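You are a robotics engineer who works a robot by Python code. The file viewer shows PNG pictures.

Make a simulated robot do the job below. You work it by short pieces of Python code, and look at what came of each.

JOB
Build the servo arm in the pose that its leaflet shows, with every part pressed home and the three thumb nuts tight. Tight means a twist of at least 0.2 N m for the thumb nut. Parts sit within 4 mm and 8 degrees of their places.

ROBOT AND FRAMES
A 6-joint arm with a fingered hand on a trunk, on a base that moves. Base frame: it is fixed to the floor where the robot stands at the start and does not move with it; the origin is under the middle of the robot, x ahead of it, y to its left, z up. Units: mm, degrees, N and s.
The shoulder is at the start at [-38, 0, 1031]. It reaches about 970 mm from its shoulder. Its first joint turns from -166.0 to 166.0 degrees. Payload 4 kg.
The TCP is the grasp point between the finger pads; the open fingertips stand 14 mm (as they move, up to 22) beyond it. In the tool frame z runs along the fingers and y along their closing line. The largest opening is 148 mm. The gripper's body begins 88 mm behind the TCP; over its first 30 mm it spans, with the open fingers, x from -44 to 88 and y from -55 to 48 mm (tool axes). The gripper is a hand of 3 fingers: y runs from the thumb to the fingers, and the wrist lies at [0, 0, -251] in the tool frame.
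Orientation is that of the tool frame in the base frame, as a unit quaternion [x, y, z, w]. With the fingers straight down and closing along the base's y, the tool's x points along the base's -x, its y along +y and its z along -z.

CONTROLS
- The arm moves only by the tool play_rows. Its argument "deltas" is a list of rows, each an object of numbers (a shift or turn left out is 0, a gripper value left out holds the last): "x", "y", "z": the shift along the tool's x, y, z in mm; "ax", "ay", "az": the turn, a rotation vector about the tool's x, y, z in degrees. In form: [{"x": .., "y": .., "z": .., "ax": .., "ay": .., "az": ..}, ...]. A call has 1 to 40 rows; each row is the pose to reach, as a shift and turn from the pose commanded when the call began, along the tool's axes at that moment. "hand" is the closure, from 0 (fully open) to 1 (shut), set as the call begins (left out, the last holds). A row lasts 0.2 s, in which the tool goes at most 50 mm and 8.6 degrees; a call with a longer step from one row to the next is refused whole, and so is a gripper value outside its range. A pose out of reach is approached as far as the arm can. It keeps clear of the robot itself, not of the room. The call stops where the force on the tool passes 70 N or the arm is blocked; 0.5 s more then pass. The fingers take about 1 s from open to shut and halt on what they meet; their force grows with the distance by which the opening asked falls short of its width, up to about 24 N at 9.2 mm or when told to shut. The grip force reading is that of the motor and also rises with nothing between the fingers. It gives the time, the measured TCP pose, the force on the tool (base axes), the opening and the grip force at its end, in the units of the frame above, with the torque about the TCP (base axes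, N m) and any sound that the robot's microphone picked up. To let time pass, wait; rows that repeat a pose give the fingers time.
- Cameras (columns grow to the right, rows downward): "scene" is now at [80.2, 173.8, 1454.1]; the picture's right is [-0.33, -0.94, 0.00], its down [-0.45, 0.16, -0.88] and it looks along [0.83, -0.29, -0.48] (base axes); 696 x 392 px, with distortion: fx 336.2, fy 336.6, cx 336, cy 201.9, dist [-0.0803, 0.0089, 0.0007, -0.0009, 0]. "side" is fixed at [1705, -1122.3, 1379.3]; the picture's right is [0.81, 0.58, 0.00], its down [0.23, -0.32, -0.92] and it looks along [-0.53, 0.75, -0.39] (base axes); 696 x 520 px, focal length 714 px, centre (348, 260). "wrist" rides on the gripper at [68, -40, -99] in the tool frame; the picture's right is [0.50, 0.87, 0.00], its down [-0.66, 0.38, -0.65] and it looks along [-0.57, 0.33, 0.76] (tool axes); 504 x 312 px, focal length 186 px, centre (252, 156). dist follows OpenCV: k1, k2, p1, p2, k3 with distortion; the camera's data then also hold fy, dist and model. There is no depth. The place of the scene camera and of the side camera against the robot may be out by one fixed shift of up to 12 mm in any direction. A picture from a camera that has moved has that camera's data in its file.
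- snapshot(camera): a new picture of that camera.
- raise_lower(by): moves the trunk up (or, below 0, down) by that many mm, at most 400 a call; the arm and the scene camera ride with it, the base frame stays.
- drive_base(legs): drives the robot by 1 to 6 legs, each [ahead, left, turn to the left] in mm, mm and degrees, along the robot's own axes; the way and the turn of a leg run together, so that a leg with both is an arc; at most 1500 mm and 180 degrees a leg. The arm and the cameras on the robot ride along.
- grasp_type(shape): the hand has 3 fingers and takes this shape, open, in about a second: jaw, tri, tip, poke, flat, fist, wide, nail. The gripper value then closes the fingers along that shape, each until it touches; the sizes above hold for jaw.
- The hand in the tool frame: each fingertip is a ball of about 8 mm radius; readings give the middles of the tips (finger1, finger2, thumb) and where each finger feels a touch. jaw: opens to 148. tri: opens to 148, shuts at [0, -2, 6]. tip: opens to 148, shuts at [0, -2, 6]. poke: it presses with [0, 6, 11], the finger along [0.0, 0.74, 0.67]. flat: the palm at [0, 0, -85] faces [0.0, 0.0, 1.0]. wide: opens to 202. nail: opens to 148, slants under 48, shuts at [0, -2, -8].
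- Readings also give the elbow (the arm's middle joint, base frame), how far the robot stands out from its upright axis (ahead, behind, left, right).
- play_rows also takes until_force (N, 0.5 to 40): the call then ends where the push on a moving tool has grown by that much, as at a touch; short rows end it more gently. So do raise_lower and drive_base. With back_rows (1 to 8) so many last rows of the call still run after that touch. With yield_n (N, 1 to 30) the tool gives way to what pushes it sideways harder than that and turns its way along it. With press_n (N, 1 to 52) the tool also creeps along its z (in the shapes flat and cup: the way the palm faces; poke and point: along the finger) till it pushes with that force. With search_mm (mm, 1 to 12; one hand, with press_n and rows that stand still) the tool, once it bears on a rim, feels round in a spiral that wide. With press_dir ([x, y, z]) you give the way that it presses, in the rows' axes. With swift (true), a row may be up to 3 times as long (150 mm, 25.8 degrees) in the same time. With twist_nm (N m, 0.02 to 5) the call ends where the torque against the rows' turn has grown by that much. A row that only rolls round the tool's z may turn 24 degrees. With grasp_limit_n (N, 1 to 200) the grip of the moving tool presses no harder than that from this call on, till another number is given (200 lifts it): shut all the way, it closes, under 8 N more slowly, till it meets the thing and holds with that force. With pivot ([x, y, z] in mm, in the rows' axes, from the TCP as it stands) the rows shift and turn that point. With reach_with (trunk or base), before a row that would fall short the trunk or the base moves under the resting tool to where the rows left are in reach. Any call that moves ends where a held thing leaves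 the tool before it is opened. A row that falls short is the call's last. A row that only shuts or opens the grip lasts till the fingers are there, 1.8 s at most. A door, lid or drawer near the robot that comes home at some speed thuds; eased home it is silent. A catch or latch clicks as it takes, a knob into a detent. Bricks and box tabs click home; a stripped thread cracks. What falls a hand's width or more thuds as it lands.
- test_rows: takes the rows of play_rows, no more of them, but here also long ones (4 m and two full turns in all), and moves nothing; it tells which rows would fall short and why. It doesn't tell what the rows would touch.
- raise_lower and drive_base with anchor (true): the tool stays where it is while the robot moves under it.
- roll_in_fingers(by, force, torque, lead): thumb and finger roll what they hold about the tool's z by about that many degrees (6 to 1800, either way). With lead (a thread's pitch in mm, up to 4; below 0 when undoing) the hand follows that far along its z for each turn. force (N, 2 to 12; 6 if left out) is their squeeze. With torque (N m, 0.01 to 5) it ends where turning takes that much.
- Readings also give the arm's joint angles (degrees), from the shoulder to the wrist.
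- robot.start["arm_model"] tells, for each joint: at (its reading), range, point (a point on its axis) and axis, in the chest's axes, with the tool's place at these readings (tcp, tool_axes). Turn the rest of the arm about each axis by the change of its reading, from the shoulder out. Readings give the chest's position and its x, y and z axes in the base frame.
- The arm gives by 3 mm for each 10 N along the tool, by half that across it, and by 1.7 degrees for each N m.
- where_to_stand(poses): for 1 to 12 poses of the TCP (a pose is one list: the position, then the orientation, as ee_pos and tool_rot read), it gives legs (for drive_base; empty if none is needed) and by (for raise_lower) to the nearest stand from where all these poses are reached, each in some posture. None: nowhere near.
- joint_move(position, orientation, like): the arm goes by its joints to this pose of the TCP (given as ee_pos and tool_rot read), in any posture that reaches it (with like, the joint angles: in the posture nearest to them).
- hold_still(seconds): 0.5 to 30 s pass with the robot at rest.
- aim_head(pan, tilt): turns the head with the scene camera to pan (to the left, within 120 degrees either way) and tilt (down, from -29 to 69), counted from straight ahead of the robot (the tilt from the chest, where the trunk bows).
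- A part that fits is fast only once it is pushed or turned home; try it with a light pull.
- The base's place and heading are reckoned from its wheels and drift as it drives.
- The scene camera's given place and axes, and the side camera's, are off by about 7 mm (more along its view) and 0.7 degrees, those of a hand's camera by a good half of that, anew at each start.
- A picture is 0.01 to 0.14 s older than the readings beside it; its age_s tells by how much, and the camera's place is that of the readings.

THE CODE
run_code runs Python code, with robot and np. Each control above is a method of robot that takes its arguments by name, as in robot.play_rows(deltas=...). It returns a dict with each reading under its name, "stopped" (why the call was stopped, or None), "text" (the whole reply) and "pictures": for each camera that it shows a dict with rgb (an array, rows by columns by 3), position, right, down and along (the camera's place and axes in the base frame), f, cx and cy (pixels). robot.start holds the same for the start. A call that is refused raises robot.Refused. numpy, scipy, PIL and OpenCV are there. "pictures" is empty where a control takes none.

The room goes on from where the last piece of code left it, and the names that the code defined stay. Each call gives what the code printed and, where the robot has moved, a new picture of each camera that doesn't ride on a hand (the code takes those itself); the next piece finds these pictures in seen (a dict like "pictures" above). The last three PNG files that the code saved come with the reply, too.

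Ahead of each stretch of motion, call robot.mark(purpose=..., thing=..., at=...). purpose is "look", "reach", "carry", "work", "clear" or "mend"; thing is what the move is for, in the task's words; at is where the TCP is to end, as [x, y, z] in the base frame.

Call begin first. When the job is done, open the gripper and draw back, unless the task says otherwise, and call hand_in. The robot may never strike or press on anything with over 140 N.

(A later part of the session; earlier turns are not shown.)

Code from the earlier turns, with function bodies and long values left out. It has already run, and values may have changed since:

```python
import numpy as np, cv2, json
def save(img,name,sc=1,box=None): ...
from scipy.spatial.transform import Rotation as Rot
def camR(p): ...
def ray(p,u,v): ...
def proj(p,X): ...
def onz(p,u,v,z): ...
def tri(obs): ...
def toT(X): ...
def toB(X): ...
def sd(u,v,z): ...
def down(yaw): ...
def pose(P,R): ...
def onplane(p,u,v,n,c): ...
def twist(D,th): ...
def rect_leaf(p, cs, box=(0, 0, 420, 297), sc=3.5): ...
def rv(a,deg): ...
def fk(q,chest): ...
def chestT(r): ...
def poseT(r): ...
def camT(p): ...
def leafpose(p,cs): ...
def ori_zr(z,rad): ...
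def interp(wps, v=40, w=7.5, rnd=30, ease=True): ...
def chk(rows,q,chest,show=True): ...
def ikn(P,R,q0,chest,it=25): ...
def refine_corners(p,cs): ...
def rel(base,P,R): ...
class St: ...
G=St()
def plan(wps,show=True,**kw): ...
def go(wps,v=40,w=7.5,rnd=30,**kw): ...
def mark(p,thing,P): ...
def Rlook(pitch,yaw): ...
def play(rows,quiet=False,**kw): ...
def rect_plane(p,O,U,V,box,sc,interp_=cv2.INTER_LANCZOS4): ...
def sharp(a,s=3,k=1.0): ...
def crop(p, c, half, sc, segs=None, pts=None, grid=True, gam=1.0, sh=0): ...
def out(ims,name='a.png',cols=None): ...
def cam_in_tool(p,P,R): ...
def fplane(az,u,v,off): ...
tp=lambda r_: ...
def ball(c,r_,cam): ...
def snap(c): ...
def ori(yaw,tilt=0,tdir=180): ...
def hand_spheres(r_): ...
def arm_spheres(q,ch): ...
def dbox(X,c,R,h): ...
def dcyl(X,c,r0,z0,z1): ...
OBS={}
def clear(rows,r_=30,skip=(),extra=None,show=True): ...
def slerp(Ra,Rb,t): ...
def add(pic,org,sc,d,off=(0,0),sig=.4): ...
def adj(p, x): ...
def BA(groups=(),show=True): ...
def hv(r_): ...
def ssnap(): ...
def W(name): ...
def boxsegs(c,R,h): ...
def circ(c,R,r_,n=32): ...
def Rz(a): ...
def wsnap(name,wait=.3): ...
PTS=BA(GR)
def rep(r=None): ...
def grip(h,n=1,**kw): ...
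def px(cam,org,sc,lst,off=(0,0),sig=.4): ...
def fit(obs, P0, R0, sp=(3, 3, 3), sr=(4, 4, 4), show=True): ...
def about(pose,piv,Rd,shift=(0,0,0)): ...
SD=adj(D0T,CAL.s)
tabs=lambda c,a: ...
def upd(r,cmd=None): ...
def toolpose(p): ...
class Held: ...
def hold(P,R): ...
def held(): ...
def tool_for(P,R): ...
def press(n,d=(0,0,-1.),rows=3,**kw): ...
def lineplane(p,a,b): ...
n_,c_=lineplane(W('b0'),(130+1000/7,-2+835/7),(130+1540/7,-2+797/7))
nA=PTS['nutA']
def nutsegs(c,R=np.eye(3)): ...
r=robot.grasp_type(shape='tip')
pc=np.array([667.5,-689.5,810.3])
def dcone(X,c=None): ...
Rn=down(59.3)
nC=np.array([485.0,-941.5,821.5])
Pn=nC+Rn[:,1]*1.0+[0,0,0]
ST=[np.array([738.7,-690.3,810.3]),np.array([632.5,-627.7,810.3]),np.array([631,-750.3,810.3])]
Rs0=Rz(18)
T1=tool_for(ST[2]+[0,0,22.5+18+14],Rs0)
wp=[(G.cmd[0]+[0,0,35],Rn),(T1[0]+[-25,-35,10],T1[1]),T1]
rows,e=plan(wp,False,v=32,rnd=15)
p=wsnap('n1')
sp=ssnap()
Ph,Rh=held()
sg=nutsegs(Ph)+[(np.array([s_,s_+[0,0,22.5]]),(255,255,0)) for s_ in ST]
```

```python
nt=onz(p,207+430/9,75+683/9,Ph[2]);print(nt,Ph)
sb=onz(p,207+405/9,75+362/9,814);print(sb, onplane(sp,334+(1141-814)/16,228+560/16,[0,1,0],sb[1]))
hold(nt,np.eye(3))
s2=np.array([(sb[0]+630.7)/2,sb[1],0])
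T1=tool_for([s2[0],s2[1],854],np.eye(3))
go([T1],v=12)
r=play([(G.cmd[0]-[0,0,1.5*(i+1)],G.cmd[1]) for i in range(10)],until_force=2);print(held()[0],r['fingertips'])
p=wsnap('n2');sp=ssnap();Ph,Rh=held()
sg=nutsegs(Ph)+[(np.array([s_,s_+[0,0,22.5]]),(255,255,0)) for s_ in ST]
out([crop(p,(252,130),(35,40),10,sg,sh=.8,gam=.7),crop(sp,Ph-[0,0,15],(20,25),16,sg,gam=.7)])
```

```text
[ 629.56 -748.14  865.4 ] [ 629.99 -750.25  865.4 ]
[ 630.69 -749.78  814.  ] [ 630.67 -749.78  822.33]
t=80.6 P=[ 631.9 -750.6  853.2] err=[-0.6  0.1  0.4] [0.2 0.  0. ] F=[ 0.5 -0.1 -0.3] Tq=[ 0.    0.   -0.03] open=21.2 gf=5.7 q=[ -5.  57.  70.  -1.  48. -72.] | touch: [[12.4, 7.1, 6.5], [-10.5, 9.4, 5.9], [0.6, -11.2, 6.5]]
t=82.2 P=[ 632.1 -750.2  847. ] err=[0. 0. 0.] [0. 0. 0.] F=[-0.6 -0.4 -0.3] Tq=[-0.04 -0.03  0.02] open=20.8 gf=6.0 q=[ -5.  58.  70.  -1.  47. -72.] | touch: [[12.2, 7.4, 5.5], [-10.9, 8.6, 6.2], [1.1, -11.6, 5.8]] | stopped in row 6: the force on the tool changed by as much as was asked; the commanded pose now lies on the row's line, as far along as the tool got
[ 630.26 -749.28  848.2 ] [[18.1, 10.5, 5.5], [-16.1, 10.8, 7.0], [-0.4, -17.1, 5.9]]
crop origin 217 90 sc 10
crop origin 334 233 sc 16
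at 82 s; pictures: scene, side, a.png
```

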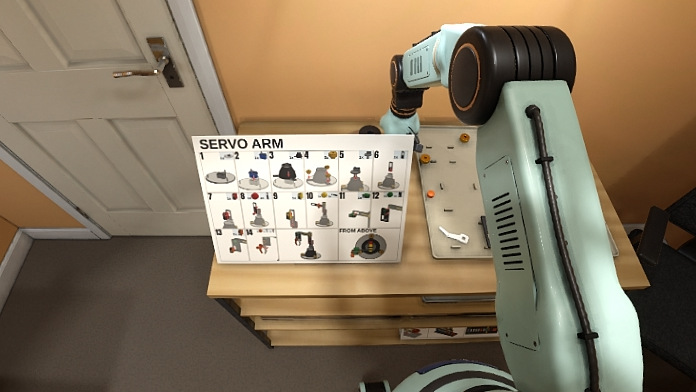

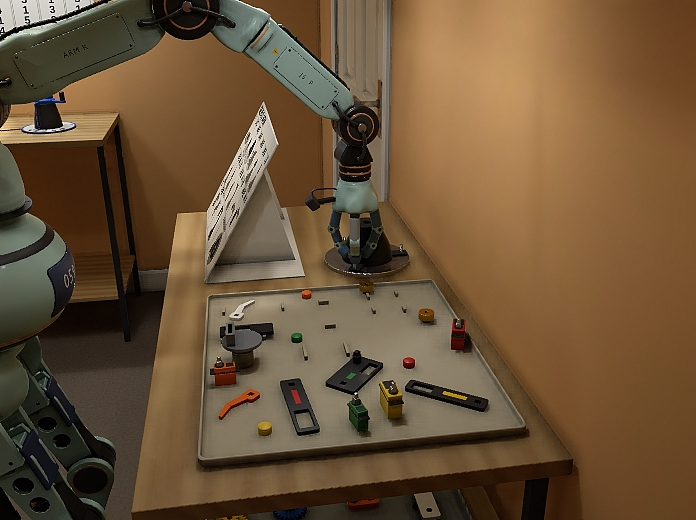

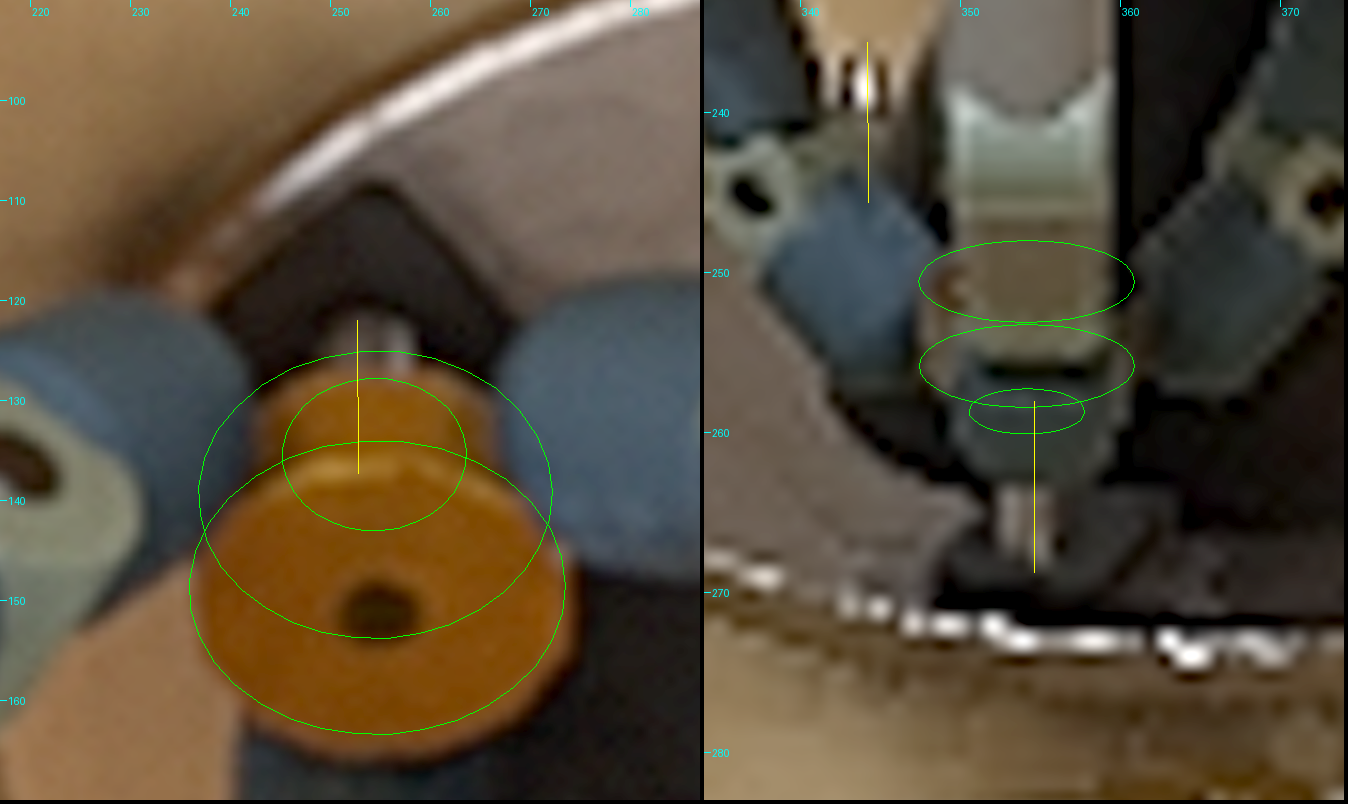

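```python
mark('work','thumb nut',G.P-[0,0,17])
r=press(4,rows=6);print(held()[0],r['fingertips'])
p=wsnap('n3');sp=ssnap();Ph,Rh=held()
sg=nutsegs(Ph)
out([crop(p,(252,130),(35,40),10,sg,sh=.8,gam=.7),crop(sp,Ph-[0,0,15],(20,25),16,sg,gam=.7)])
```

```text
t=83.8 P=[ 631.9 -751.   838.5] err=[0. 0. 0.] [0. 0. 0.] F=[-0.6 -0.8  0. ] Tq=[-0.01  0.03 -0.01] open=21.1 gf=5.7 q=[ -5.  59.  70.  -1.  47. -72.] | mean force: [-0.24, -0.39, -0.37] | touch: [[12.2, 6.9, 4.6], [-9.6, 8.9, 6.0], [0.7, -10.4, 6.2]]
[ 630.11 -750.13  839.7 ] [[16.3, 9.5, 5.5], [-16.1, 10.8, 7.0], [-0.4, -17.1, 5.9]]
crop origin 217 90 sc 10
crop origin 334 237 sc 16
at 84 s; pictures: scene, side, a.png
```

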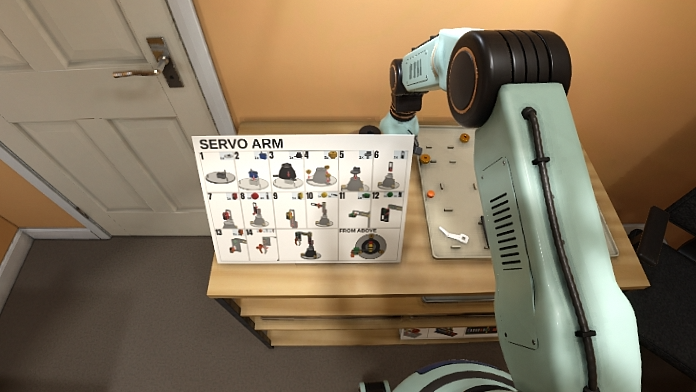

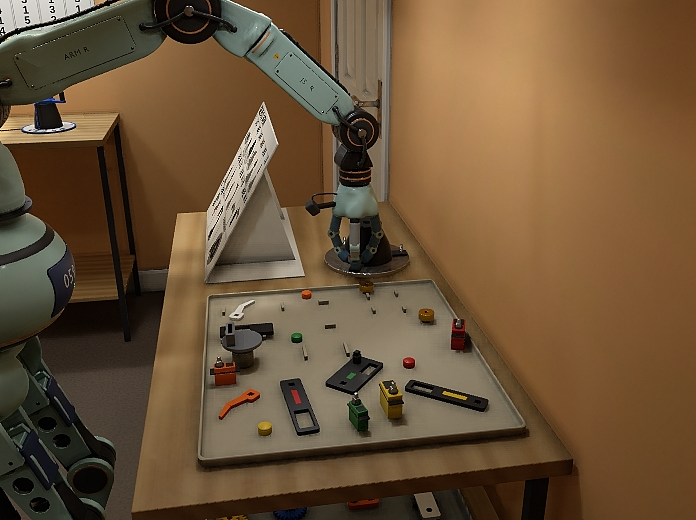

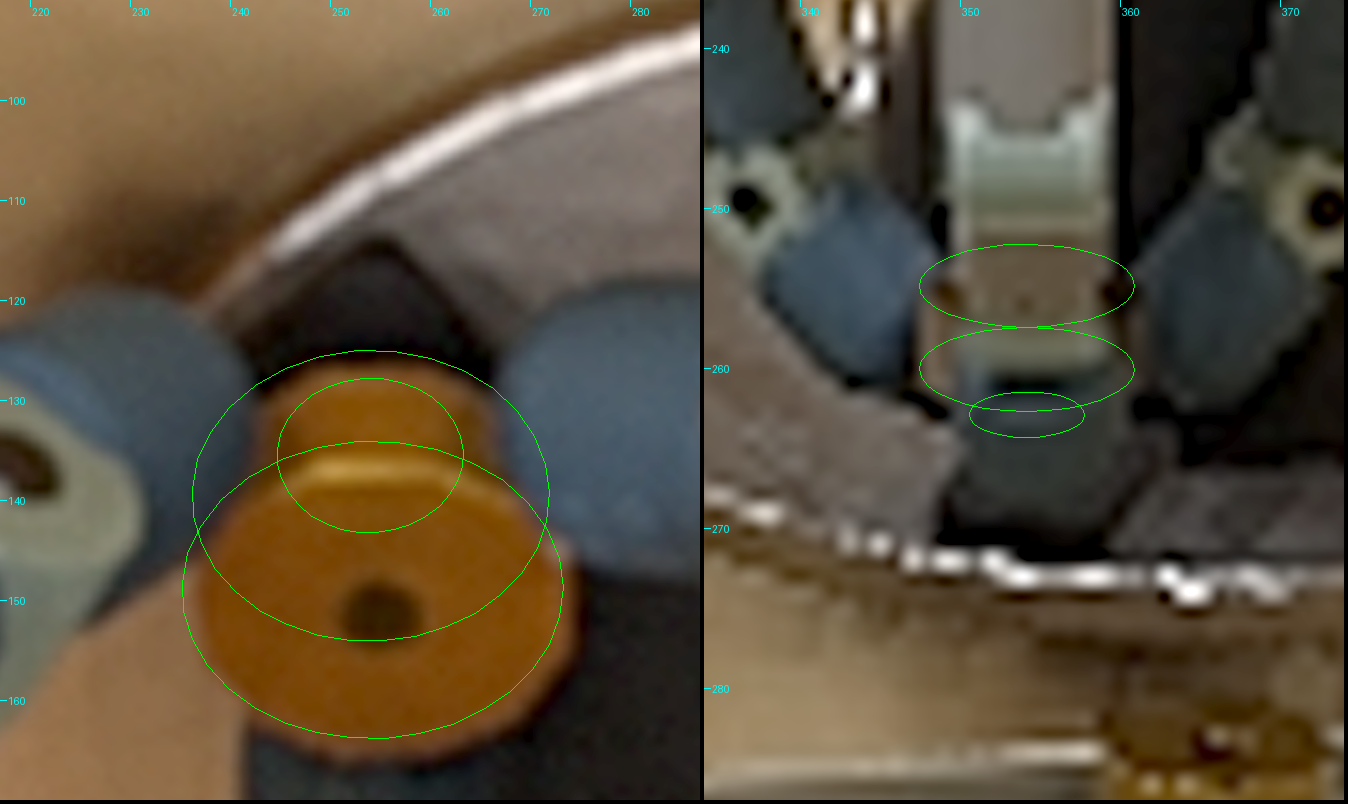

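```python
def yawof(R): return np.degrees(np.arctan2(R[1,1],R[0,1]))
def turn_rows(piv,ang,n,dz=0,base=None):
    base=base or G.cmd;return [about(base,piv,Rz(ang*(i+1)/n),(0,0,dz*(i+1)/n)) for i in range(n)]
r=play(turn_rows(held()[0],-6,7),press_n=4);print(held()[0],r['fingertips'],yawof(G.R))
S=hand_spheres(19);print('cone clearance',(dcone(S[:,:3]@G.R.T+G.P)-S[:,3]).min())
p=wsnap('n4');sp=ssnap();Ph,Rh=held()
sg=nutsegs(Ph)
out([crop(p,(252,130),(45,40),10,sg,sh=.8,gam=.7),crop(sp,Ph-[0,0,10],(20,25),16,sg,gam=.7)])
```

```text
t=85.7 P=[ 632.  -750.7  834. ] err=[0. 0. 0.] [0. 0. 0.] F=[-4.2  0.2  2.1] Tq=[-0.01  0.01  0.05] open=21.7 gf=7.9 q=[ -5.  59.  70.  -1.  46. -66.] | touch: [[13.3, 6.6, 6.9], [-10.4, 8.2, 4.5], [1.4, -11.6, 5.4]]
[ 630.35 -749.67  835.19] [[17.8, 9.9, 4.5], [-14.4, 9.5, 5.7], [-0.2, -17.4, 4.8]] 71.29927084573187
cone clearance 3.3208079684173857
crop origin 207 90 sc 10
crop origin 334 237 sc 16
at 86 s; pictures: scene, side, a.png
```

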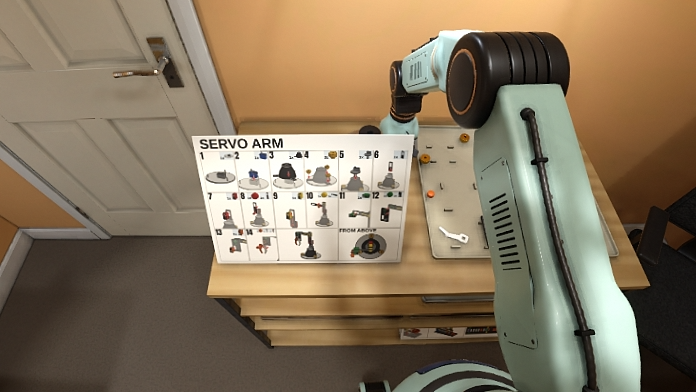

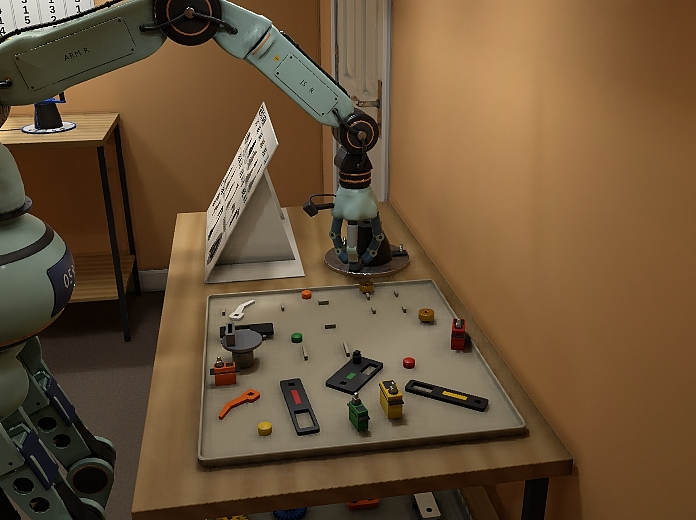

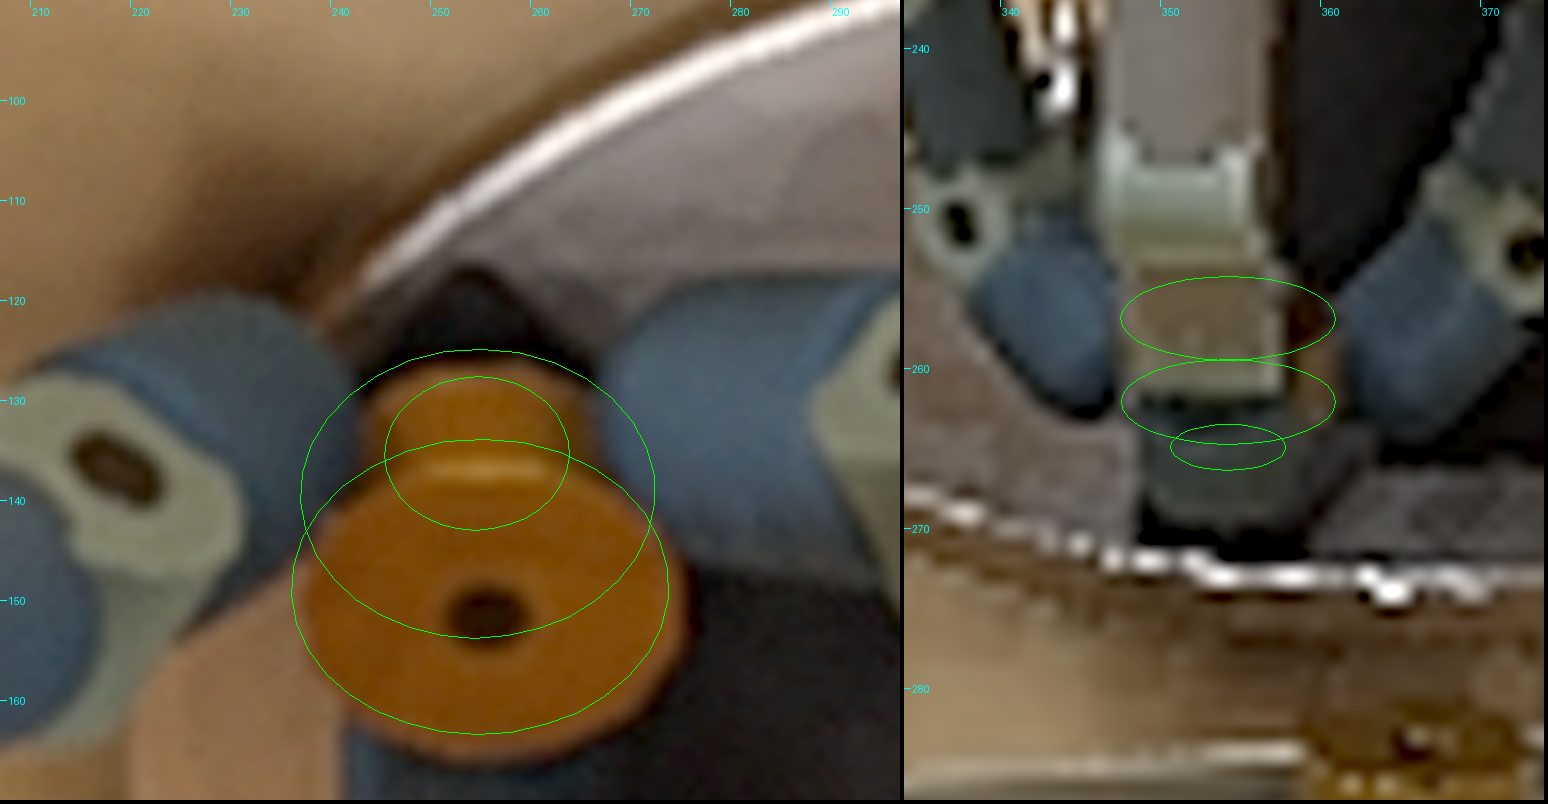

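```python
r=robot.roll_in_fingers(by=24,force=6);upd(r);rep();print(r['fingertips'],yawof(G.R))
p=wsnap('n5');sp=ssnap()
out([crop(p,(252,130),(45,40),10,sh=.8,gam=.7),crop(sp,Ph-[0,0,10],(20,25),16,gam=.7)])
```

```text
t=91.5 P=[ 633.2 -751.7  832.7] err=[0. 0. 0.] [0. 0. 0.] F=[-0.8 -0.1  0.2] Tq=[ 0.    0.03 -0.01] open=33.3 gf=0.0 q=[ -5.  59.  70.  -1.  46. -42.] | mean force: [-0.41, -0.41, 0.79] | fingers rolled: 24.0 | strokes: 1
[[20.7, 11.5, 5.9], [-21.3, 11.9, 5.2], [-0.2, -23.9, 6.3]] 47.220828987190586
crop origin 207 90 sc 10
crop origin 334 237 sc 16
at 91 s; pictures: scene, side, a.png
```

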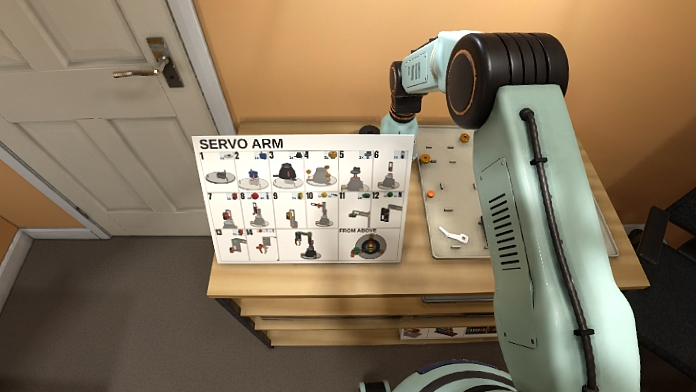

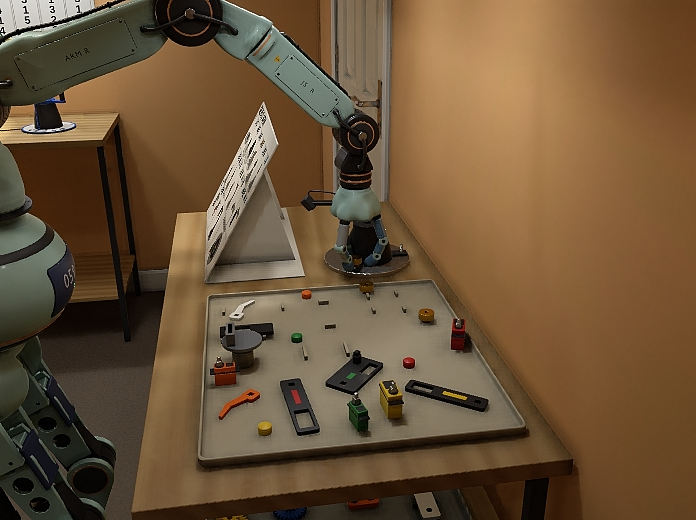

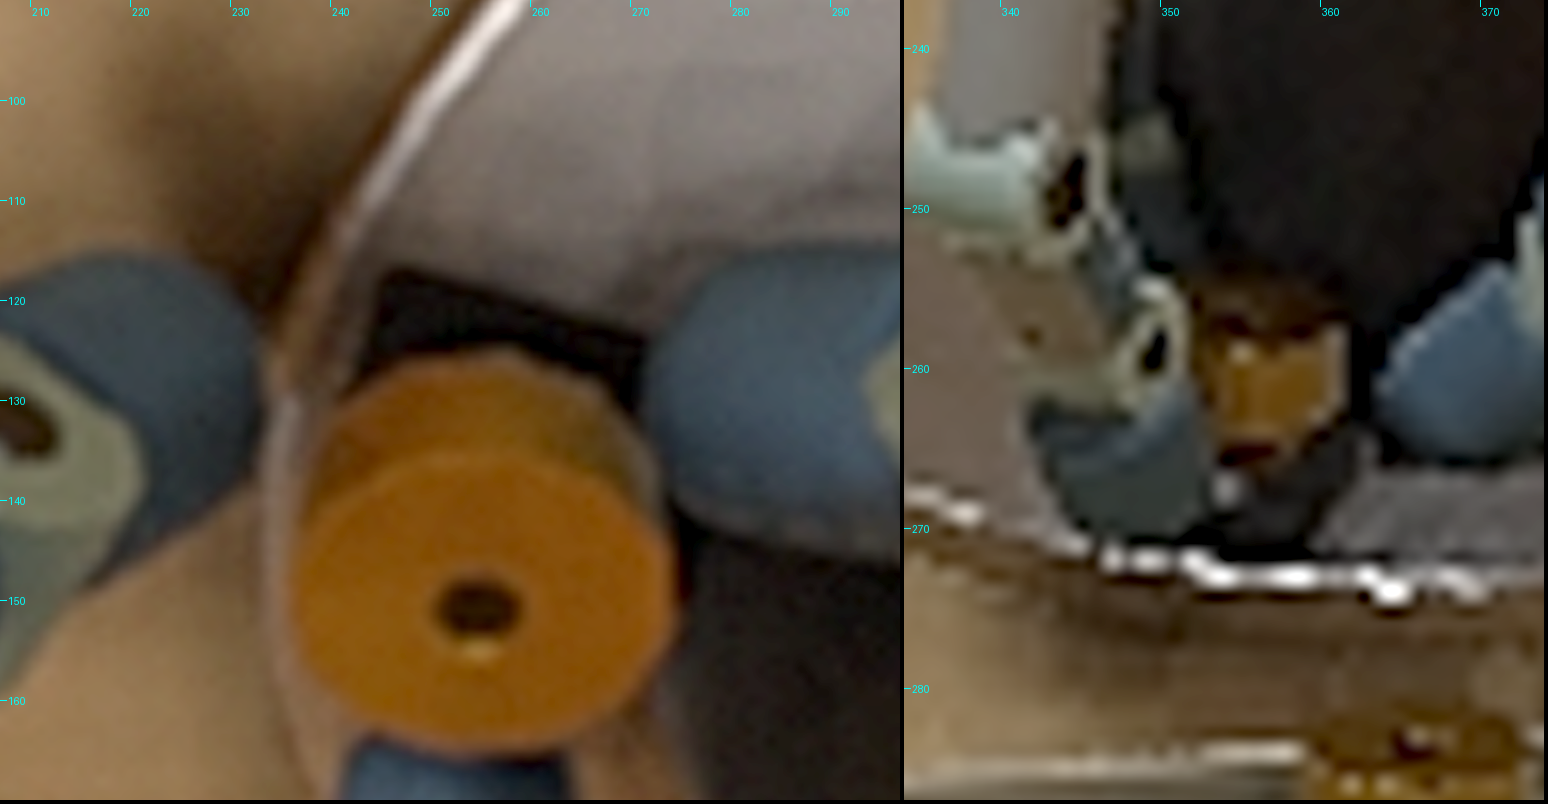

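```python
def stroke(ax,Rmid,amp=16,z=835,dz=.7,F=9,tw=.12,ro=24,toff=np.zeros(3)):
    Pc_=np.array([ax[0],ax[1],z]);base=(Pc_+toff,Rmid)
    ps=lambda a,d=0: about(base,Pc_,Rz(a),(0,0,-d))
    a0=np.degrees(Rot.from_matrix(G.cmd[1]@Rmid.T).as_rotvec()[2])
    r=play([ps(a0+.5,dz/2),ps(a0+(amp-a0)*.25),ps(a0+(amp-a0)*.5),ps(a0+(amp-a0)*.75),ps(amp)],hand=hv(ro),quiet=True);F1=G.F.copy()
    r=play([ps(amp-.3),ps(amp-.6,.2)]+[ps(amp-.6-(2*amp-.6)*k/4,dz) for k in (1,2,3,4)],hand=1,grasp_limit_n=F,twist_nm=tw,quiet=True)
    t=np.array(r['fingertips'])
    print(f"t={r['time_s']} Fopen={F1.round(1)} F={G.F.round(1)} Tz={G.Tq[2]:.2f} P={G.P.round(1)} open={r['opening']} gf={r['grip_force']} a={np.degrees(Rot.from_matrix(G.R@Rmid.T).as_rotvec()[2]):.0f}",r['stopped'] or '',[l for l in r['text'].split('\n') if l.startswith('heard')] or '')
    return r
Rm=down(59.3)
for i in range(4):
    r=stroke([630.8,-750.0],Rm)
    if r['stopped']:break
print(r['text'])
p=wsnap('n6');sp=ssnap()
out([crop(p,(252,130),(45,40),10,sh=.8,gam=.7),crop(sp,Ph-[0,0,10],(20,25),16,gam=.7)])
```

```text
t=94.4 Fopen=[-0.6 -0.9 -0.6] F=[-0.2  0.8  0.1] Tz=0.05 P=[ 630.6 -749.5  834.1] open=24.4 gf=6.1 a=-16  
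t=97.5 Fopen=[ 1.2  0.3 -0.4] F=[-0.4 -0.8 -0.2] Tz=0.03 P=[ 631.3 -750.2  833.5] open=24.1 gf=6.4 a=-16  
t=100.4 Fopen=[ 0.2 -0.4 -0.2] F=[-0.1  0.5  0.6] Tz=0.04 P=[ 630.8 -748.3  833.8] open=24.1 gf=7.8 a=-16  
t=103.4 Fopen=[-0.1 -0.5 -1. ] F=[ 0.9 -0.6  0.8] Tz=0.00 P=[ 629.9 -749.9  833.6] open=23.9 gf=6.6 a=-16  
time_s: 103.4
ee_pos: [976.1, -79.7, 833.6]
tool_rot: [0.014, 1.0, 0.001, 0.0]
wrist_force: [1.1, 0.2, 0.8]
torque: [0.01, -0.03, 0.0]
opening: 23.9
grip_force: 6.6
shape: tip
fingertips: [[17.1, 9.0, 4.3], [-15.8, 9.2, 6.2], [0.2, -18.5, 4.4]]
touch: [[12.6, 6.1, 4.8], [-10.2, 7.3, 5.9], [2.2, -13.5, 4.4]]
joint angles: [-5.1, 59.0, 0.0, 70.2, -0.5, 46.1, -38.4]
elbow: [800.9, -291.6, 1295.5]
joints allow a turn about the tool's z of: [210.0, -130.0]
trunk travel left (down, up): [-311.0, 6.0]
robot x, y, heading: [578.4, -549.5, 44.7]
stands out: [678.0, 260.0, 335.0, 260.0]
chest position: [549.4, -579.2, 1166.0]
chest axes: [[0.7101, 0.6996, -0.0794], [-0.7018, 0.7123, 0.0], [0.0566, 0.0558, 0.9968]]
head pan, tilt: [-0.1, 58.0]
stops so far: 2
crop origin 207 90 sc 10
crop origin 334 237 sc 16
at 103 s; pictures: scene, side, a.png
```

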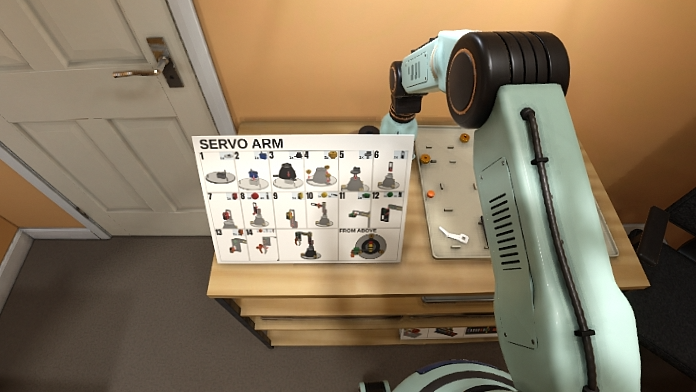

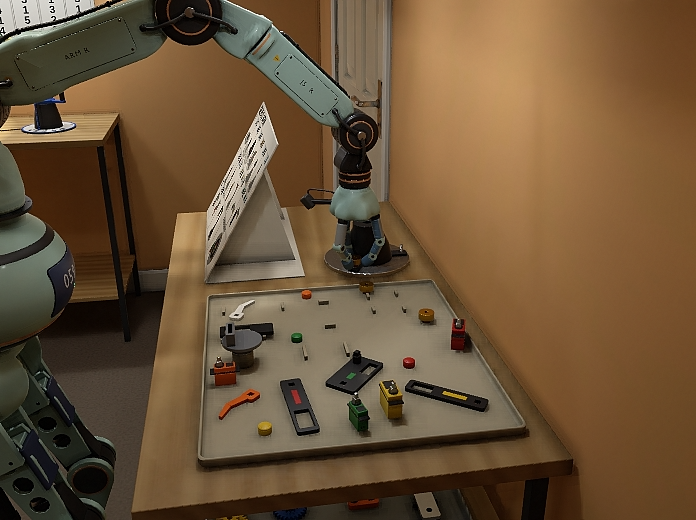

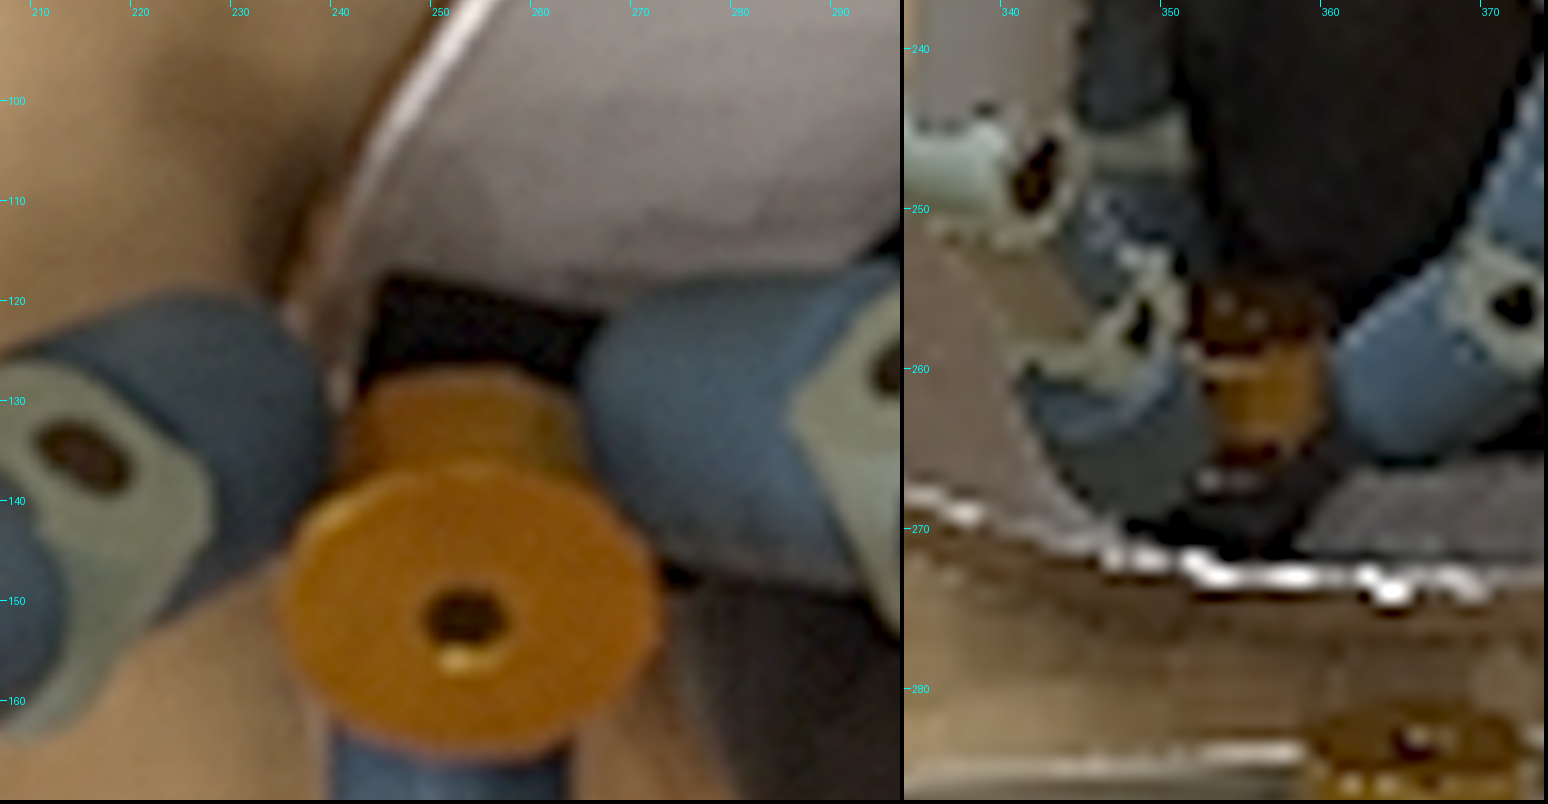

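```python
B=G.cmd
r=play([(B[0]+[0,0,1.5*(i+1)],B[1]) for i in range(3)],until_force=4)
sp2=ssnap()
out([crop(sp,Ph-[0,0,10],(14,14),24,gam=.7),crop(sp2,Ph-[0,0,10],(14,14),24,gam=.7)])
```

```text
t=104.5 P=[ 631.9 -750.3  834.3] err=[0. 0. 0.] [0. 0. 0.] F=[ 0.2 -0.2  1. ] Tq=[0.01 0.03 0.01] open=23.9 gf=6.8 q=[ -5.  59.  70.  -0.  46. -38.] | touch: [[12.0, 5.8, 4.8], [-10.2, 7.0, 6.0], [1.3, -13.4, 4.8]] | stopped in row 3: the force on the tool changed by as much as was asked; the commanded pose now lies on the row's line, as far along as the tool got
crop origin 340 248 sc 24
crop origin 340 248 sc 24
at 105 s; pictures: scene, side, a.png
```

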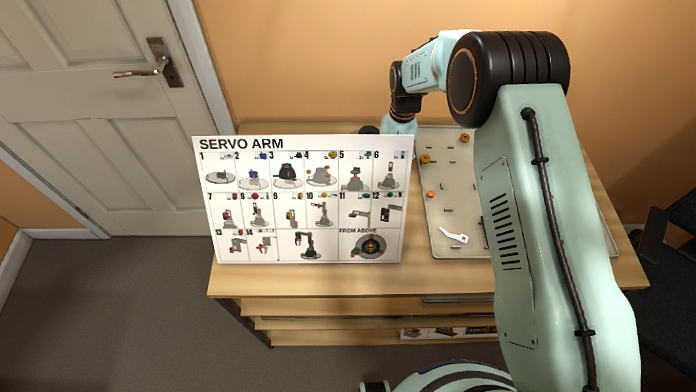

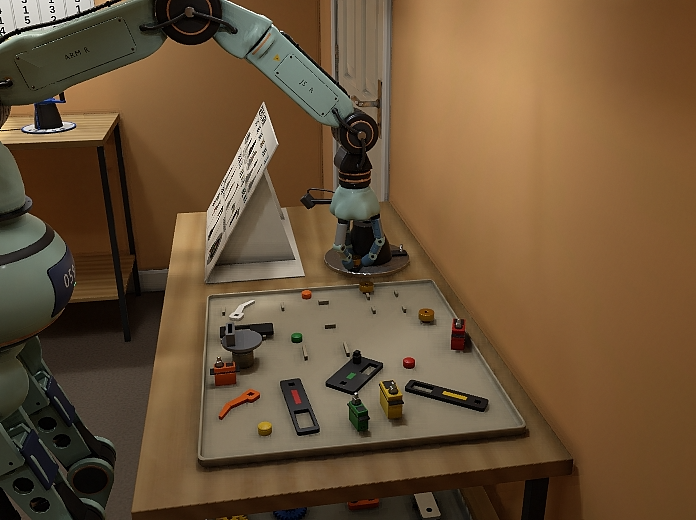

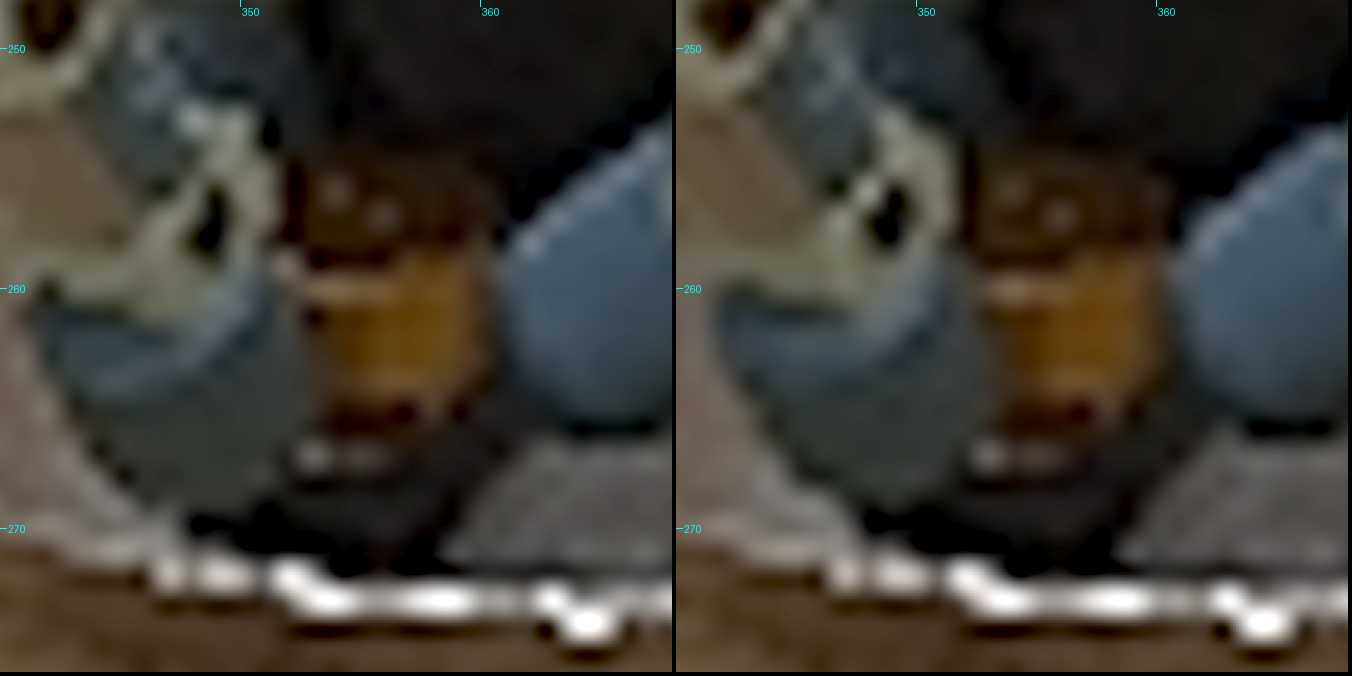

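```python
def crank(ax,ztop,R,fi,turns,a0=0,rc=9.3,N=4,n=10):
    tip=np.array(G.r['fingertips'][fi],float);tip=G.tipnom[fi]
    c=lambda a:np.array([ax[0]+rc*np.cos(np.radians(a)),ax[1]+rc*np.sin(np.radians(a)),ztop+8])-R@tip
    B=G.cmd[0]-c(a0);B[:2]=0
    rows=[(c(a0-360*(k+1)/n)+B,R) for k in range(int(turns*n))]
    return play(rows,press_n=N,press_dir=[float(x) for x in R.T@[0,0,-1.]])
G.tipnom=np.array([[20.7,11.8,5.6],[-20.9,11.9,5.4],[0,-24.3,6]])
ax=np.array([630.8,-750.0]);zt=835.5
st=np.array([ax[0]+9.3,ax[1],zt+8])-Rm@G.tipnom[1];print(st)
B=G.cmd
play([(B[0]+[0,0,1],B[1]),(np.array([ax[0],ax[1],842.]),slerp(B[1],Rm,.5)),(np.array([ax[0]-3,ax[1],851.5]),Rm),(st+[0,0,3],Rm),(st+[0,0,.5],Rm)],hand=hv(24));print(G.r['fingertips'])
spA=ssnap()
r=press(4,rows=4)
r=crank(ax,zt,Rm,1,2);print(r['fingertips'])
sp2=ssnap();p=wsnap('n7')
out([crop(spA,Ph-[0,0,6],(14,14),20,gam=.7),crop(sp2,Ph-[0,0,6],(14,14),20,gam=.7),crop(p,(252,165),(35,35),8,gam=.7)])
```

```text
[ 616.05 -749.56  848.9 ]
t=106.6 P=[ 615.9 -748.3  850.4] err=[-0.2  1.2  1. ] [ 0.2  0.  -0.1] F=[ 0.8 -0.3  1.6] Tq=[-0.02 -0.04  0.  ] open=33.1 gf=0.2 q=[ -5.  55.  75.  -0.  45. -54.] | touch: [-, [-18.8, 10.5, 15.1], -]
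[[19.6, 12.0, 5.9], [-19.9, 11.1, 5.5], [-0.4, -22.7, 5.4]]
t=107.7 P=[ 616.  -748.6  850.7] err=[0. 0. 0.] [0. 0. 0.] F=[ 0.8 -0.4  2.6] Tq=[-0.01 -0.06 -0.02] open=33.0 gf=0.1 q=[ -5.  55.  75.  -0.  45. -54.] | mean force: [0.71, -0.39, 3.6] | touch: [-, [-18.6, 11.6, 15.1], -]
t=112.2 P=[ 614.9 -751.3  850.3] err=[0. 0. 0.] [0. 0. 0.] F=[-0.9  0.6  2.2] Tq=[-0.01  0.    0.01] open=32.3 gf=0.0 q=[ -5.  55.  75.  -1.  45. -54.] | touch: [-, [-17.2, 7.2, 13.6], -]
[[19.6, 12.0, 5.9], [-19.1, 8.2, 5.0], [-0.4, -22.7, 5.4]]
crop origin 340 246 sc 20
crop origin 340 246 sc 20
crop origin 217 130 sc 8
at 112 s; pictures: scene, side, a.png
```

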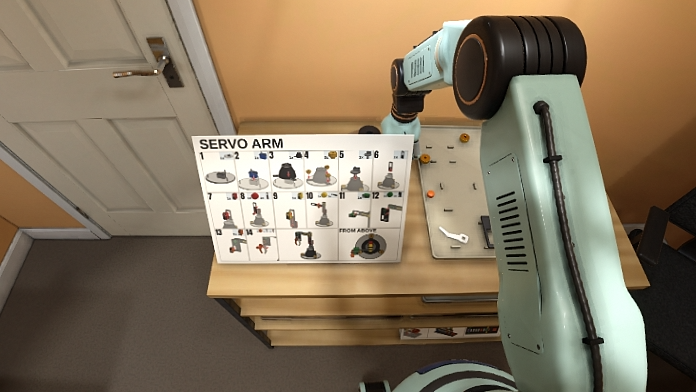

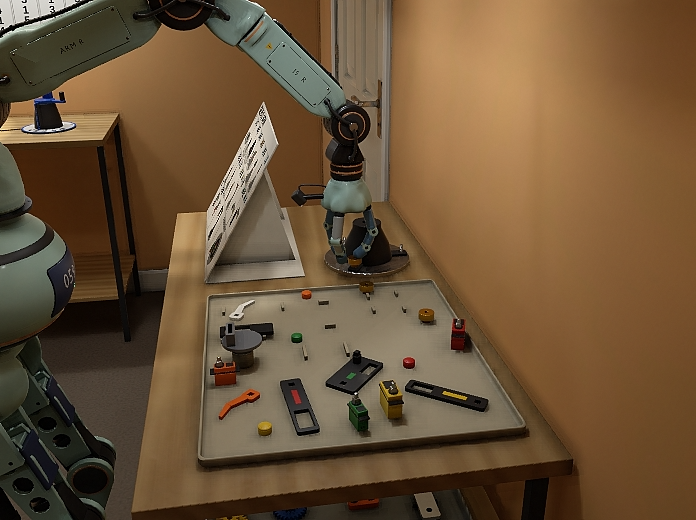

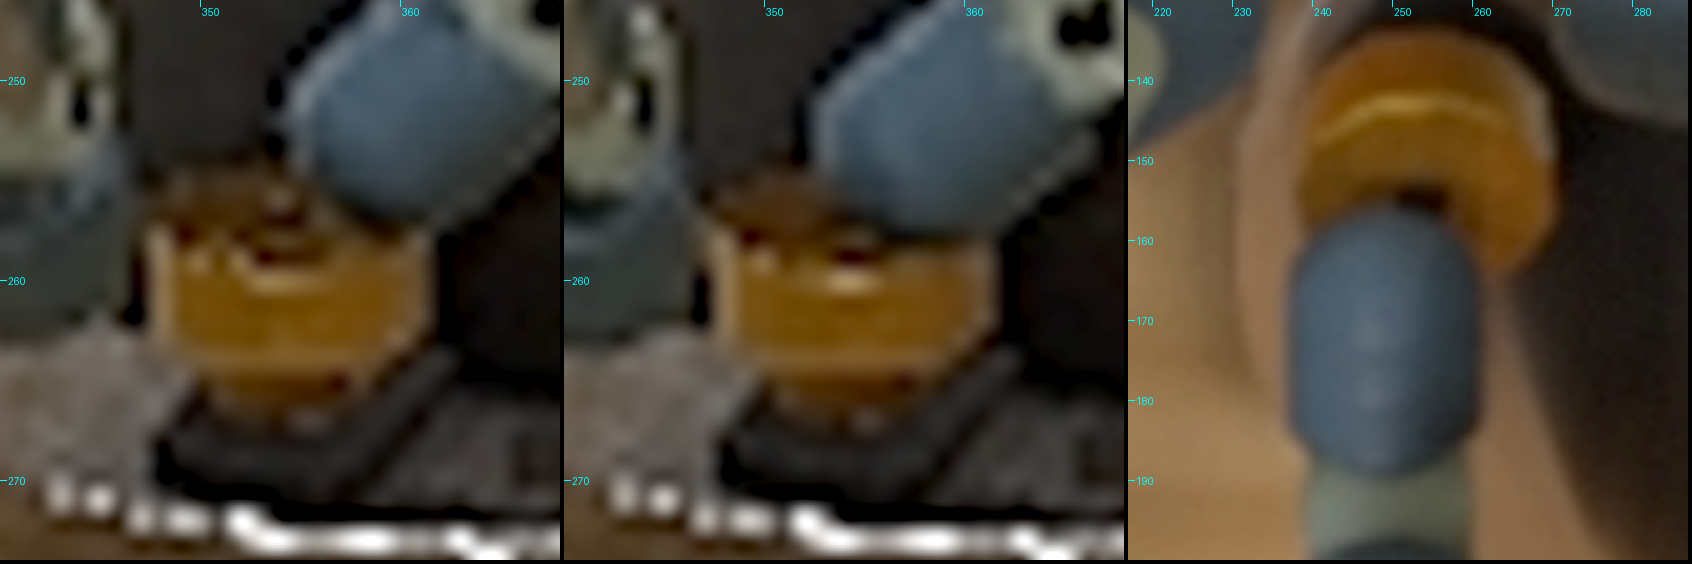

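```python
B=(G.P.copy(),Rm)
play([(B[0]+[0,0,4.5],Rm),(np.array([ax[0]-4,ax[1],853.]),Rm),(np.array([ax[0],ax[1],846.]),Rm),(np.array([ax[0],ax[1],838.]),Rm)],hand=hv(25))
for i in range(11):
    r=stroke(ax,Rm,amp=17,F=10,ro=24,tw=.12)
    if r['stopped']:break
sp2=ssnap();p=wsnap('n8')
out([crop(sp,Ph-[0,0,6],(14,14),20,gam=.7),crop(sp2,Ph-[0,0,6],(14,14),20,gam=.7),crop(p,(252,140),(35,35),8,gam=.7)])
```

```text
t=113.5 P=[ 631.4 -749.5  837.7] err=[ 0.6  0.5 -0.3] [ 0.3 -0.4 -0. ] F=[-0.6  0.1  0. ] Tq=[ 0.01  0.06 -0.01] open=34.1 gf=0.1 q=[ -5.  59.  71.  -0.  46. -55.]
t=116.6 Fopen=[ 0.1 -1.7 -0.5] F=[-0.1  0.9 -0.1] Tz=0.05 P=[ 631.8 -749.9  833.5] open=21.6 gf=6.9 a=-17  
t=119.4 Fopen=[-0.6 -0.6 -0.7] F=[-2.3 -0.1  0.1] Tz=0.03 P=[ 629.6 -749.1  834.2] open=21.2 gf=9.2 a=-17  
t=122.4 Fopen=[-1.1 -0.1 -0.6] F=[ 0.5 -0.1  0.3] Tz=0.04 P=[ 630.2 -750.6  834.5] open=21.1 gf=7.2 a=-17  
t=125.4 Fopen=[ 0.4 -0.4  0.5] F=[-3.2  0.1  0.2] Tz=0.03 P=[ 629.9 -750.2  834.2] open=21.3 gf=7.5 a=-17  
t=128.4 Fopen=[ 1.  -0.6  0.6] F=[-1.1  0.5  0.1] Tz=0.03 P=[ 629.2 -750.4  833.8] open=21.9 gf=10.0 a=-17  
t=131.3 Fopen=[ 0.1 -1.6  0. ] F=[ 0.9 -2.1  0.1] Tz=0.07 P=[ 631.5 -750.4  834.5] open=23.2 gf=9.7 a=-17  
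t=134.2 Fopen=[ 0.7 -0.4  0.5] F=[-0.5  0.5  0. ] Tz=0.07 P=[ 630.7 -748.1  833.2] open=22.7 gf=6.9 a=-17  
t=137.3 Fopen=[ 0.1 -0.5  0.5] F=[1.1 0.5 0.4] Tz=0.04 P=[ 631.6 -749.6  833.6] open=22.4 gf=7.5 a=-17  
t=140.2 Fopen=[ 0.8 -0.9  0. ] F=[ 0.6  0.6 -0.6] Tz=0.04 P=[ 630.3 -748.8  833.2] open=22.9 gf=7.4 a=-17  
t=143.3 Fopen=[ 0.7 -0.3 -0.4] F=[-0.  -0.7  0.9] Tz=0.01 P=[ 630.4 -750.2  834.5] open=22.7 gf=8.4 a=-17  
t=146.4 Fopen=[-0.1 -0.1  0.1] F=[-1.6  2.1 -0.3] Tz=0.05 P=[ 630.6 -749.6  834.3] open=23.1 gf=7.5 a=-17  
crop origin 340 246 sc 20
crop origin 340 246 sc 20
crop origin 217 105 sc 8
at 146 s; pictures: scene, side, a.png
```

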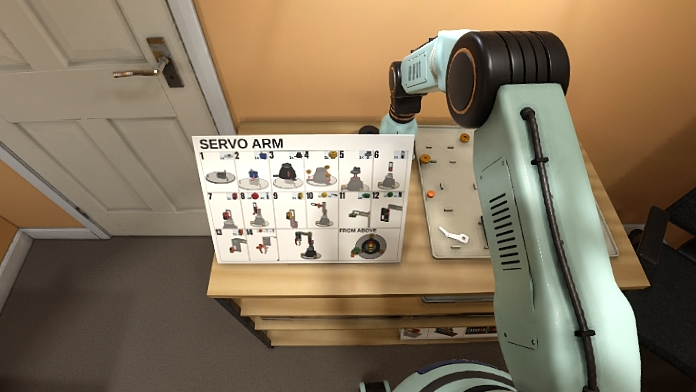

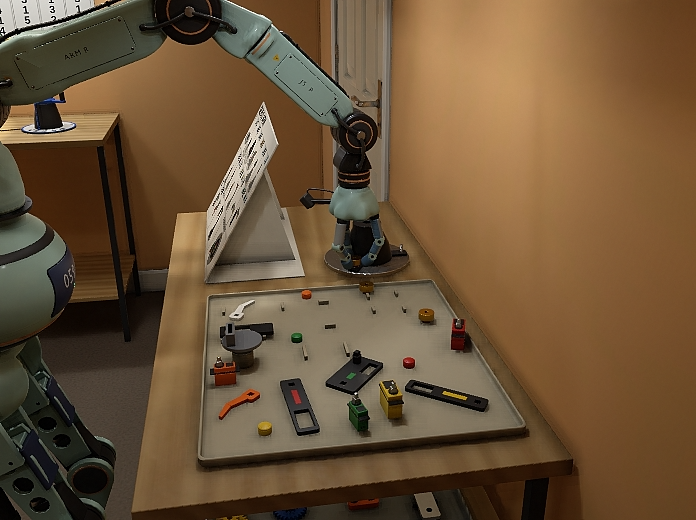

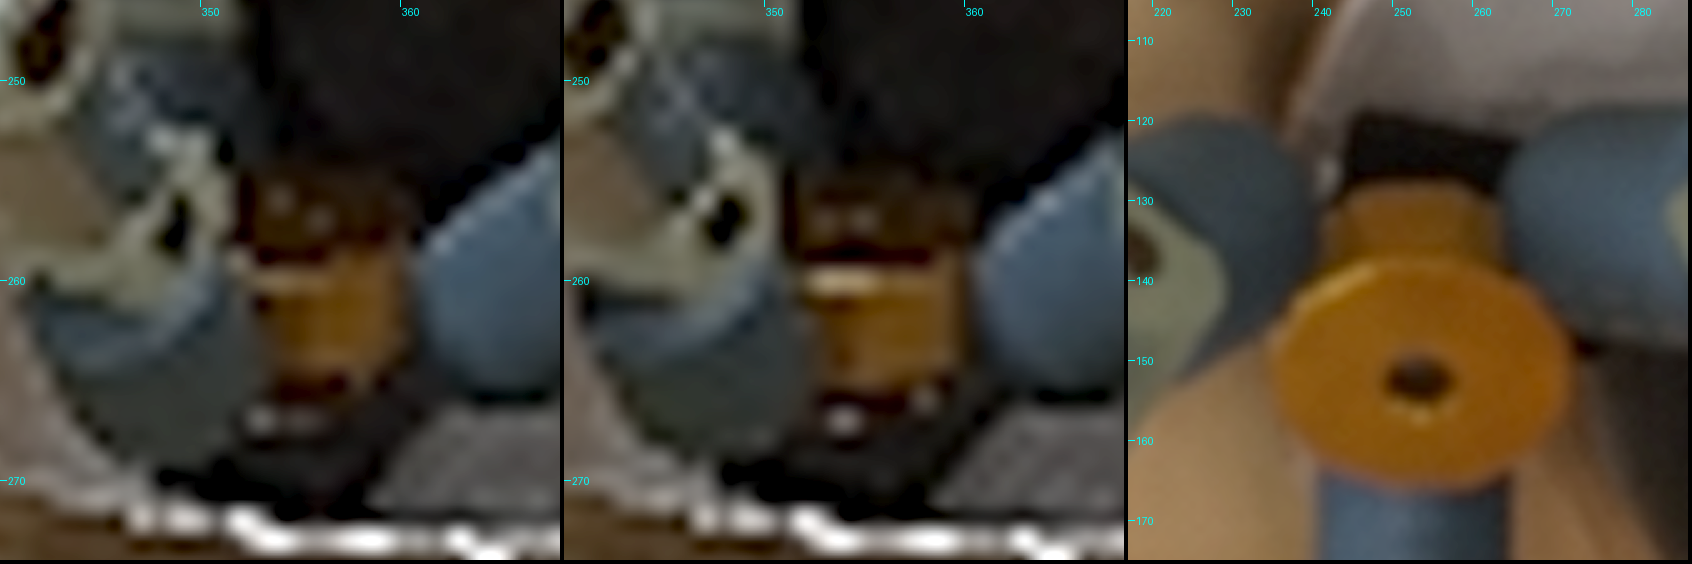

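```python
def pinch_pose(ax,z,Rmid,a,yo=12,d=0):
    Pc_=np.array([ax[0],ax[1],z]);return about((Pc_-Rmid[:,1]*yo,Rmid),Pc_,Rz(a),(0,0,-d))
for yo in (12,13.5):
  for tl in (0,6):
    Rt=ori(59.3,tl,239.3)
    for r_ in (24,28):
        S=hand_spheres(r_);row=[]
        for a in (17,25,30,35,40,45):
            P,R=pinch_pose(ax,835,Rt,a,yo);row.append(round(float((dcone(S[:,:3]@R.T+P)-S[:,3]).min()),1))
        print(yo,tl,r_,row)
S=hand_spheres(24);P,R=pinch_pose(ax,835,Rm,17,0);print('tripod',(dcone(S[:,:3]@R.T+P)-S[:,3]).min())
```

```text
12 0 24 [10.6, 6.9, 4.6, 2.3, -0.0, -2.2]
12 0 28 [9.2, 5.0, 2.4, 0.0, -2.3, -4.7]
12 6 24 [11.2, 7.8, 5.5, 3.3, 1.2, -0.7]
12 6 28 [9.4, 6.0, 3.5, 1.1, -1.2, -3.4]
13.5 0 24 [12.1, 8.3, 6.0, 3.6, 1.3, -0.9]
13.5 0 28 [10.7, 6.5, 3.9, 1.4, -1.0, -3.4]
13.5 6 24 [12.6, 9.3, 6.9, 4.7, 2.5, 0.5]
13.5 6 28 [10.8, 7.4, 4.9, 2.4, 0.0, -2.2]
tripod -0.8334742577517478
at 146 s; pictures: none, as the robot has not moved
```

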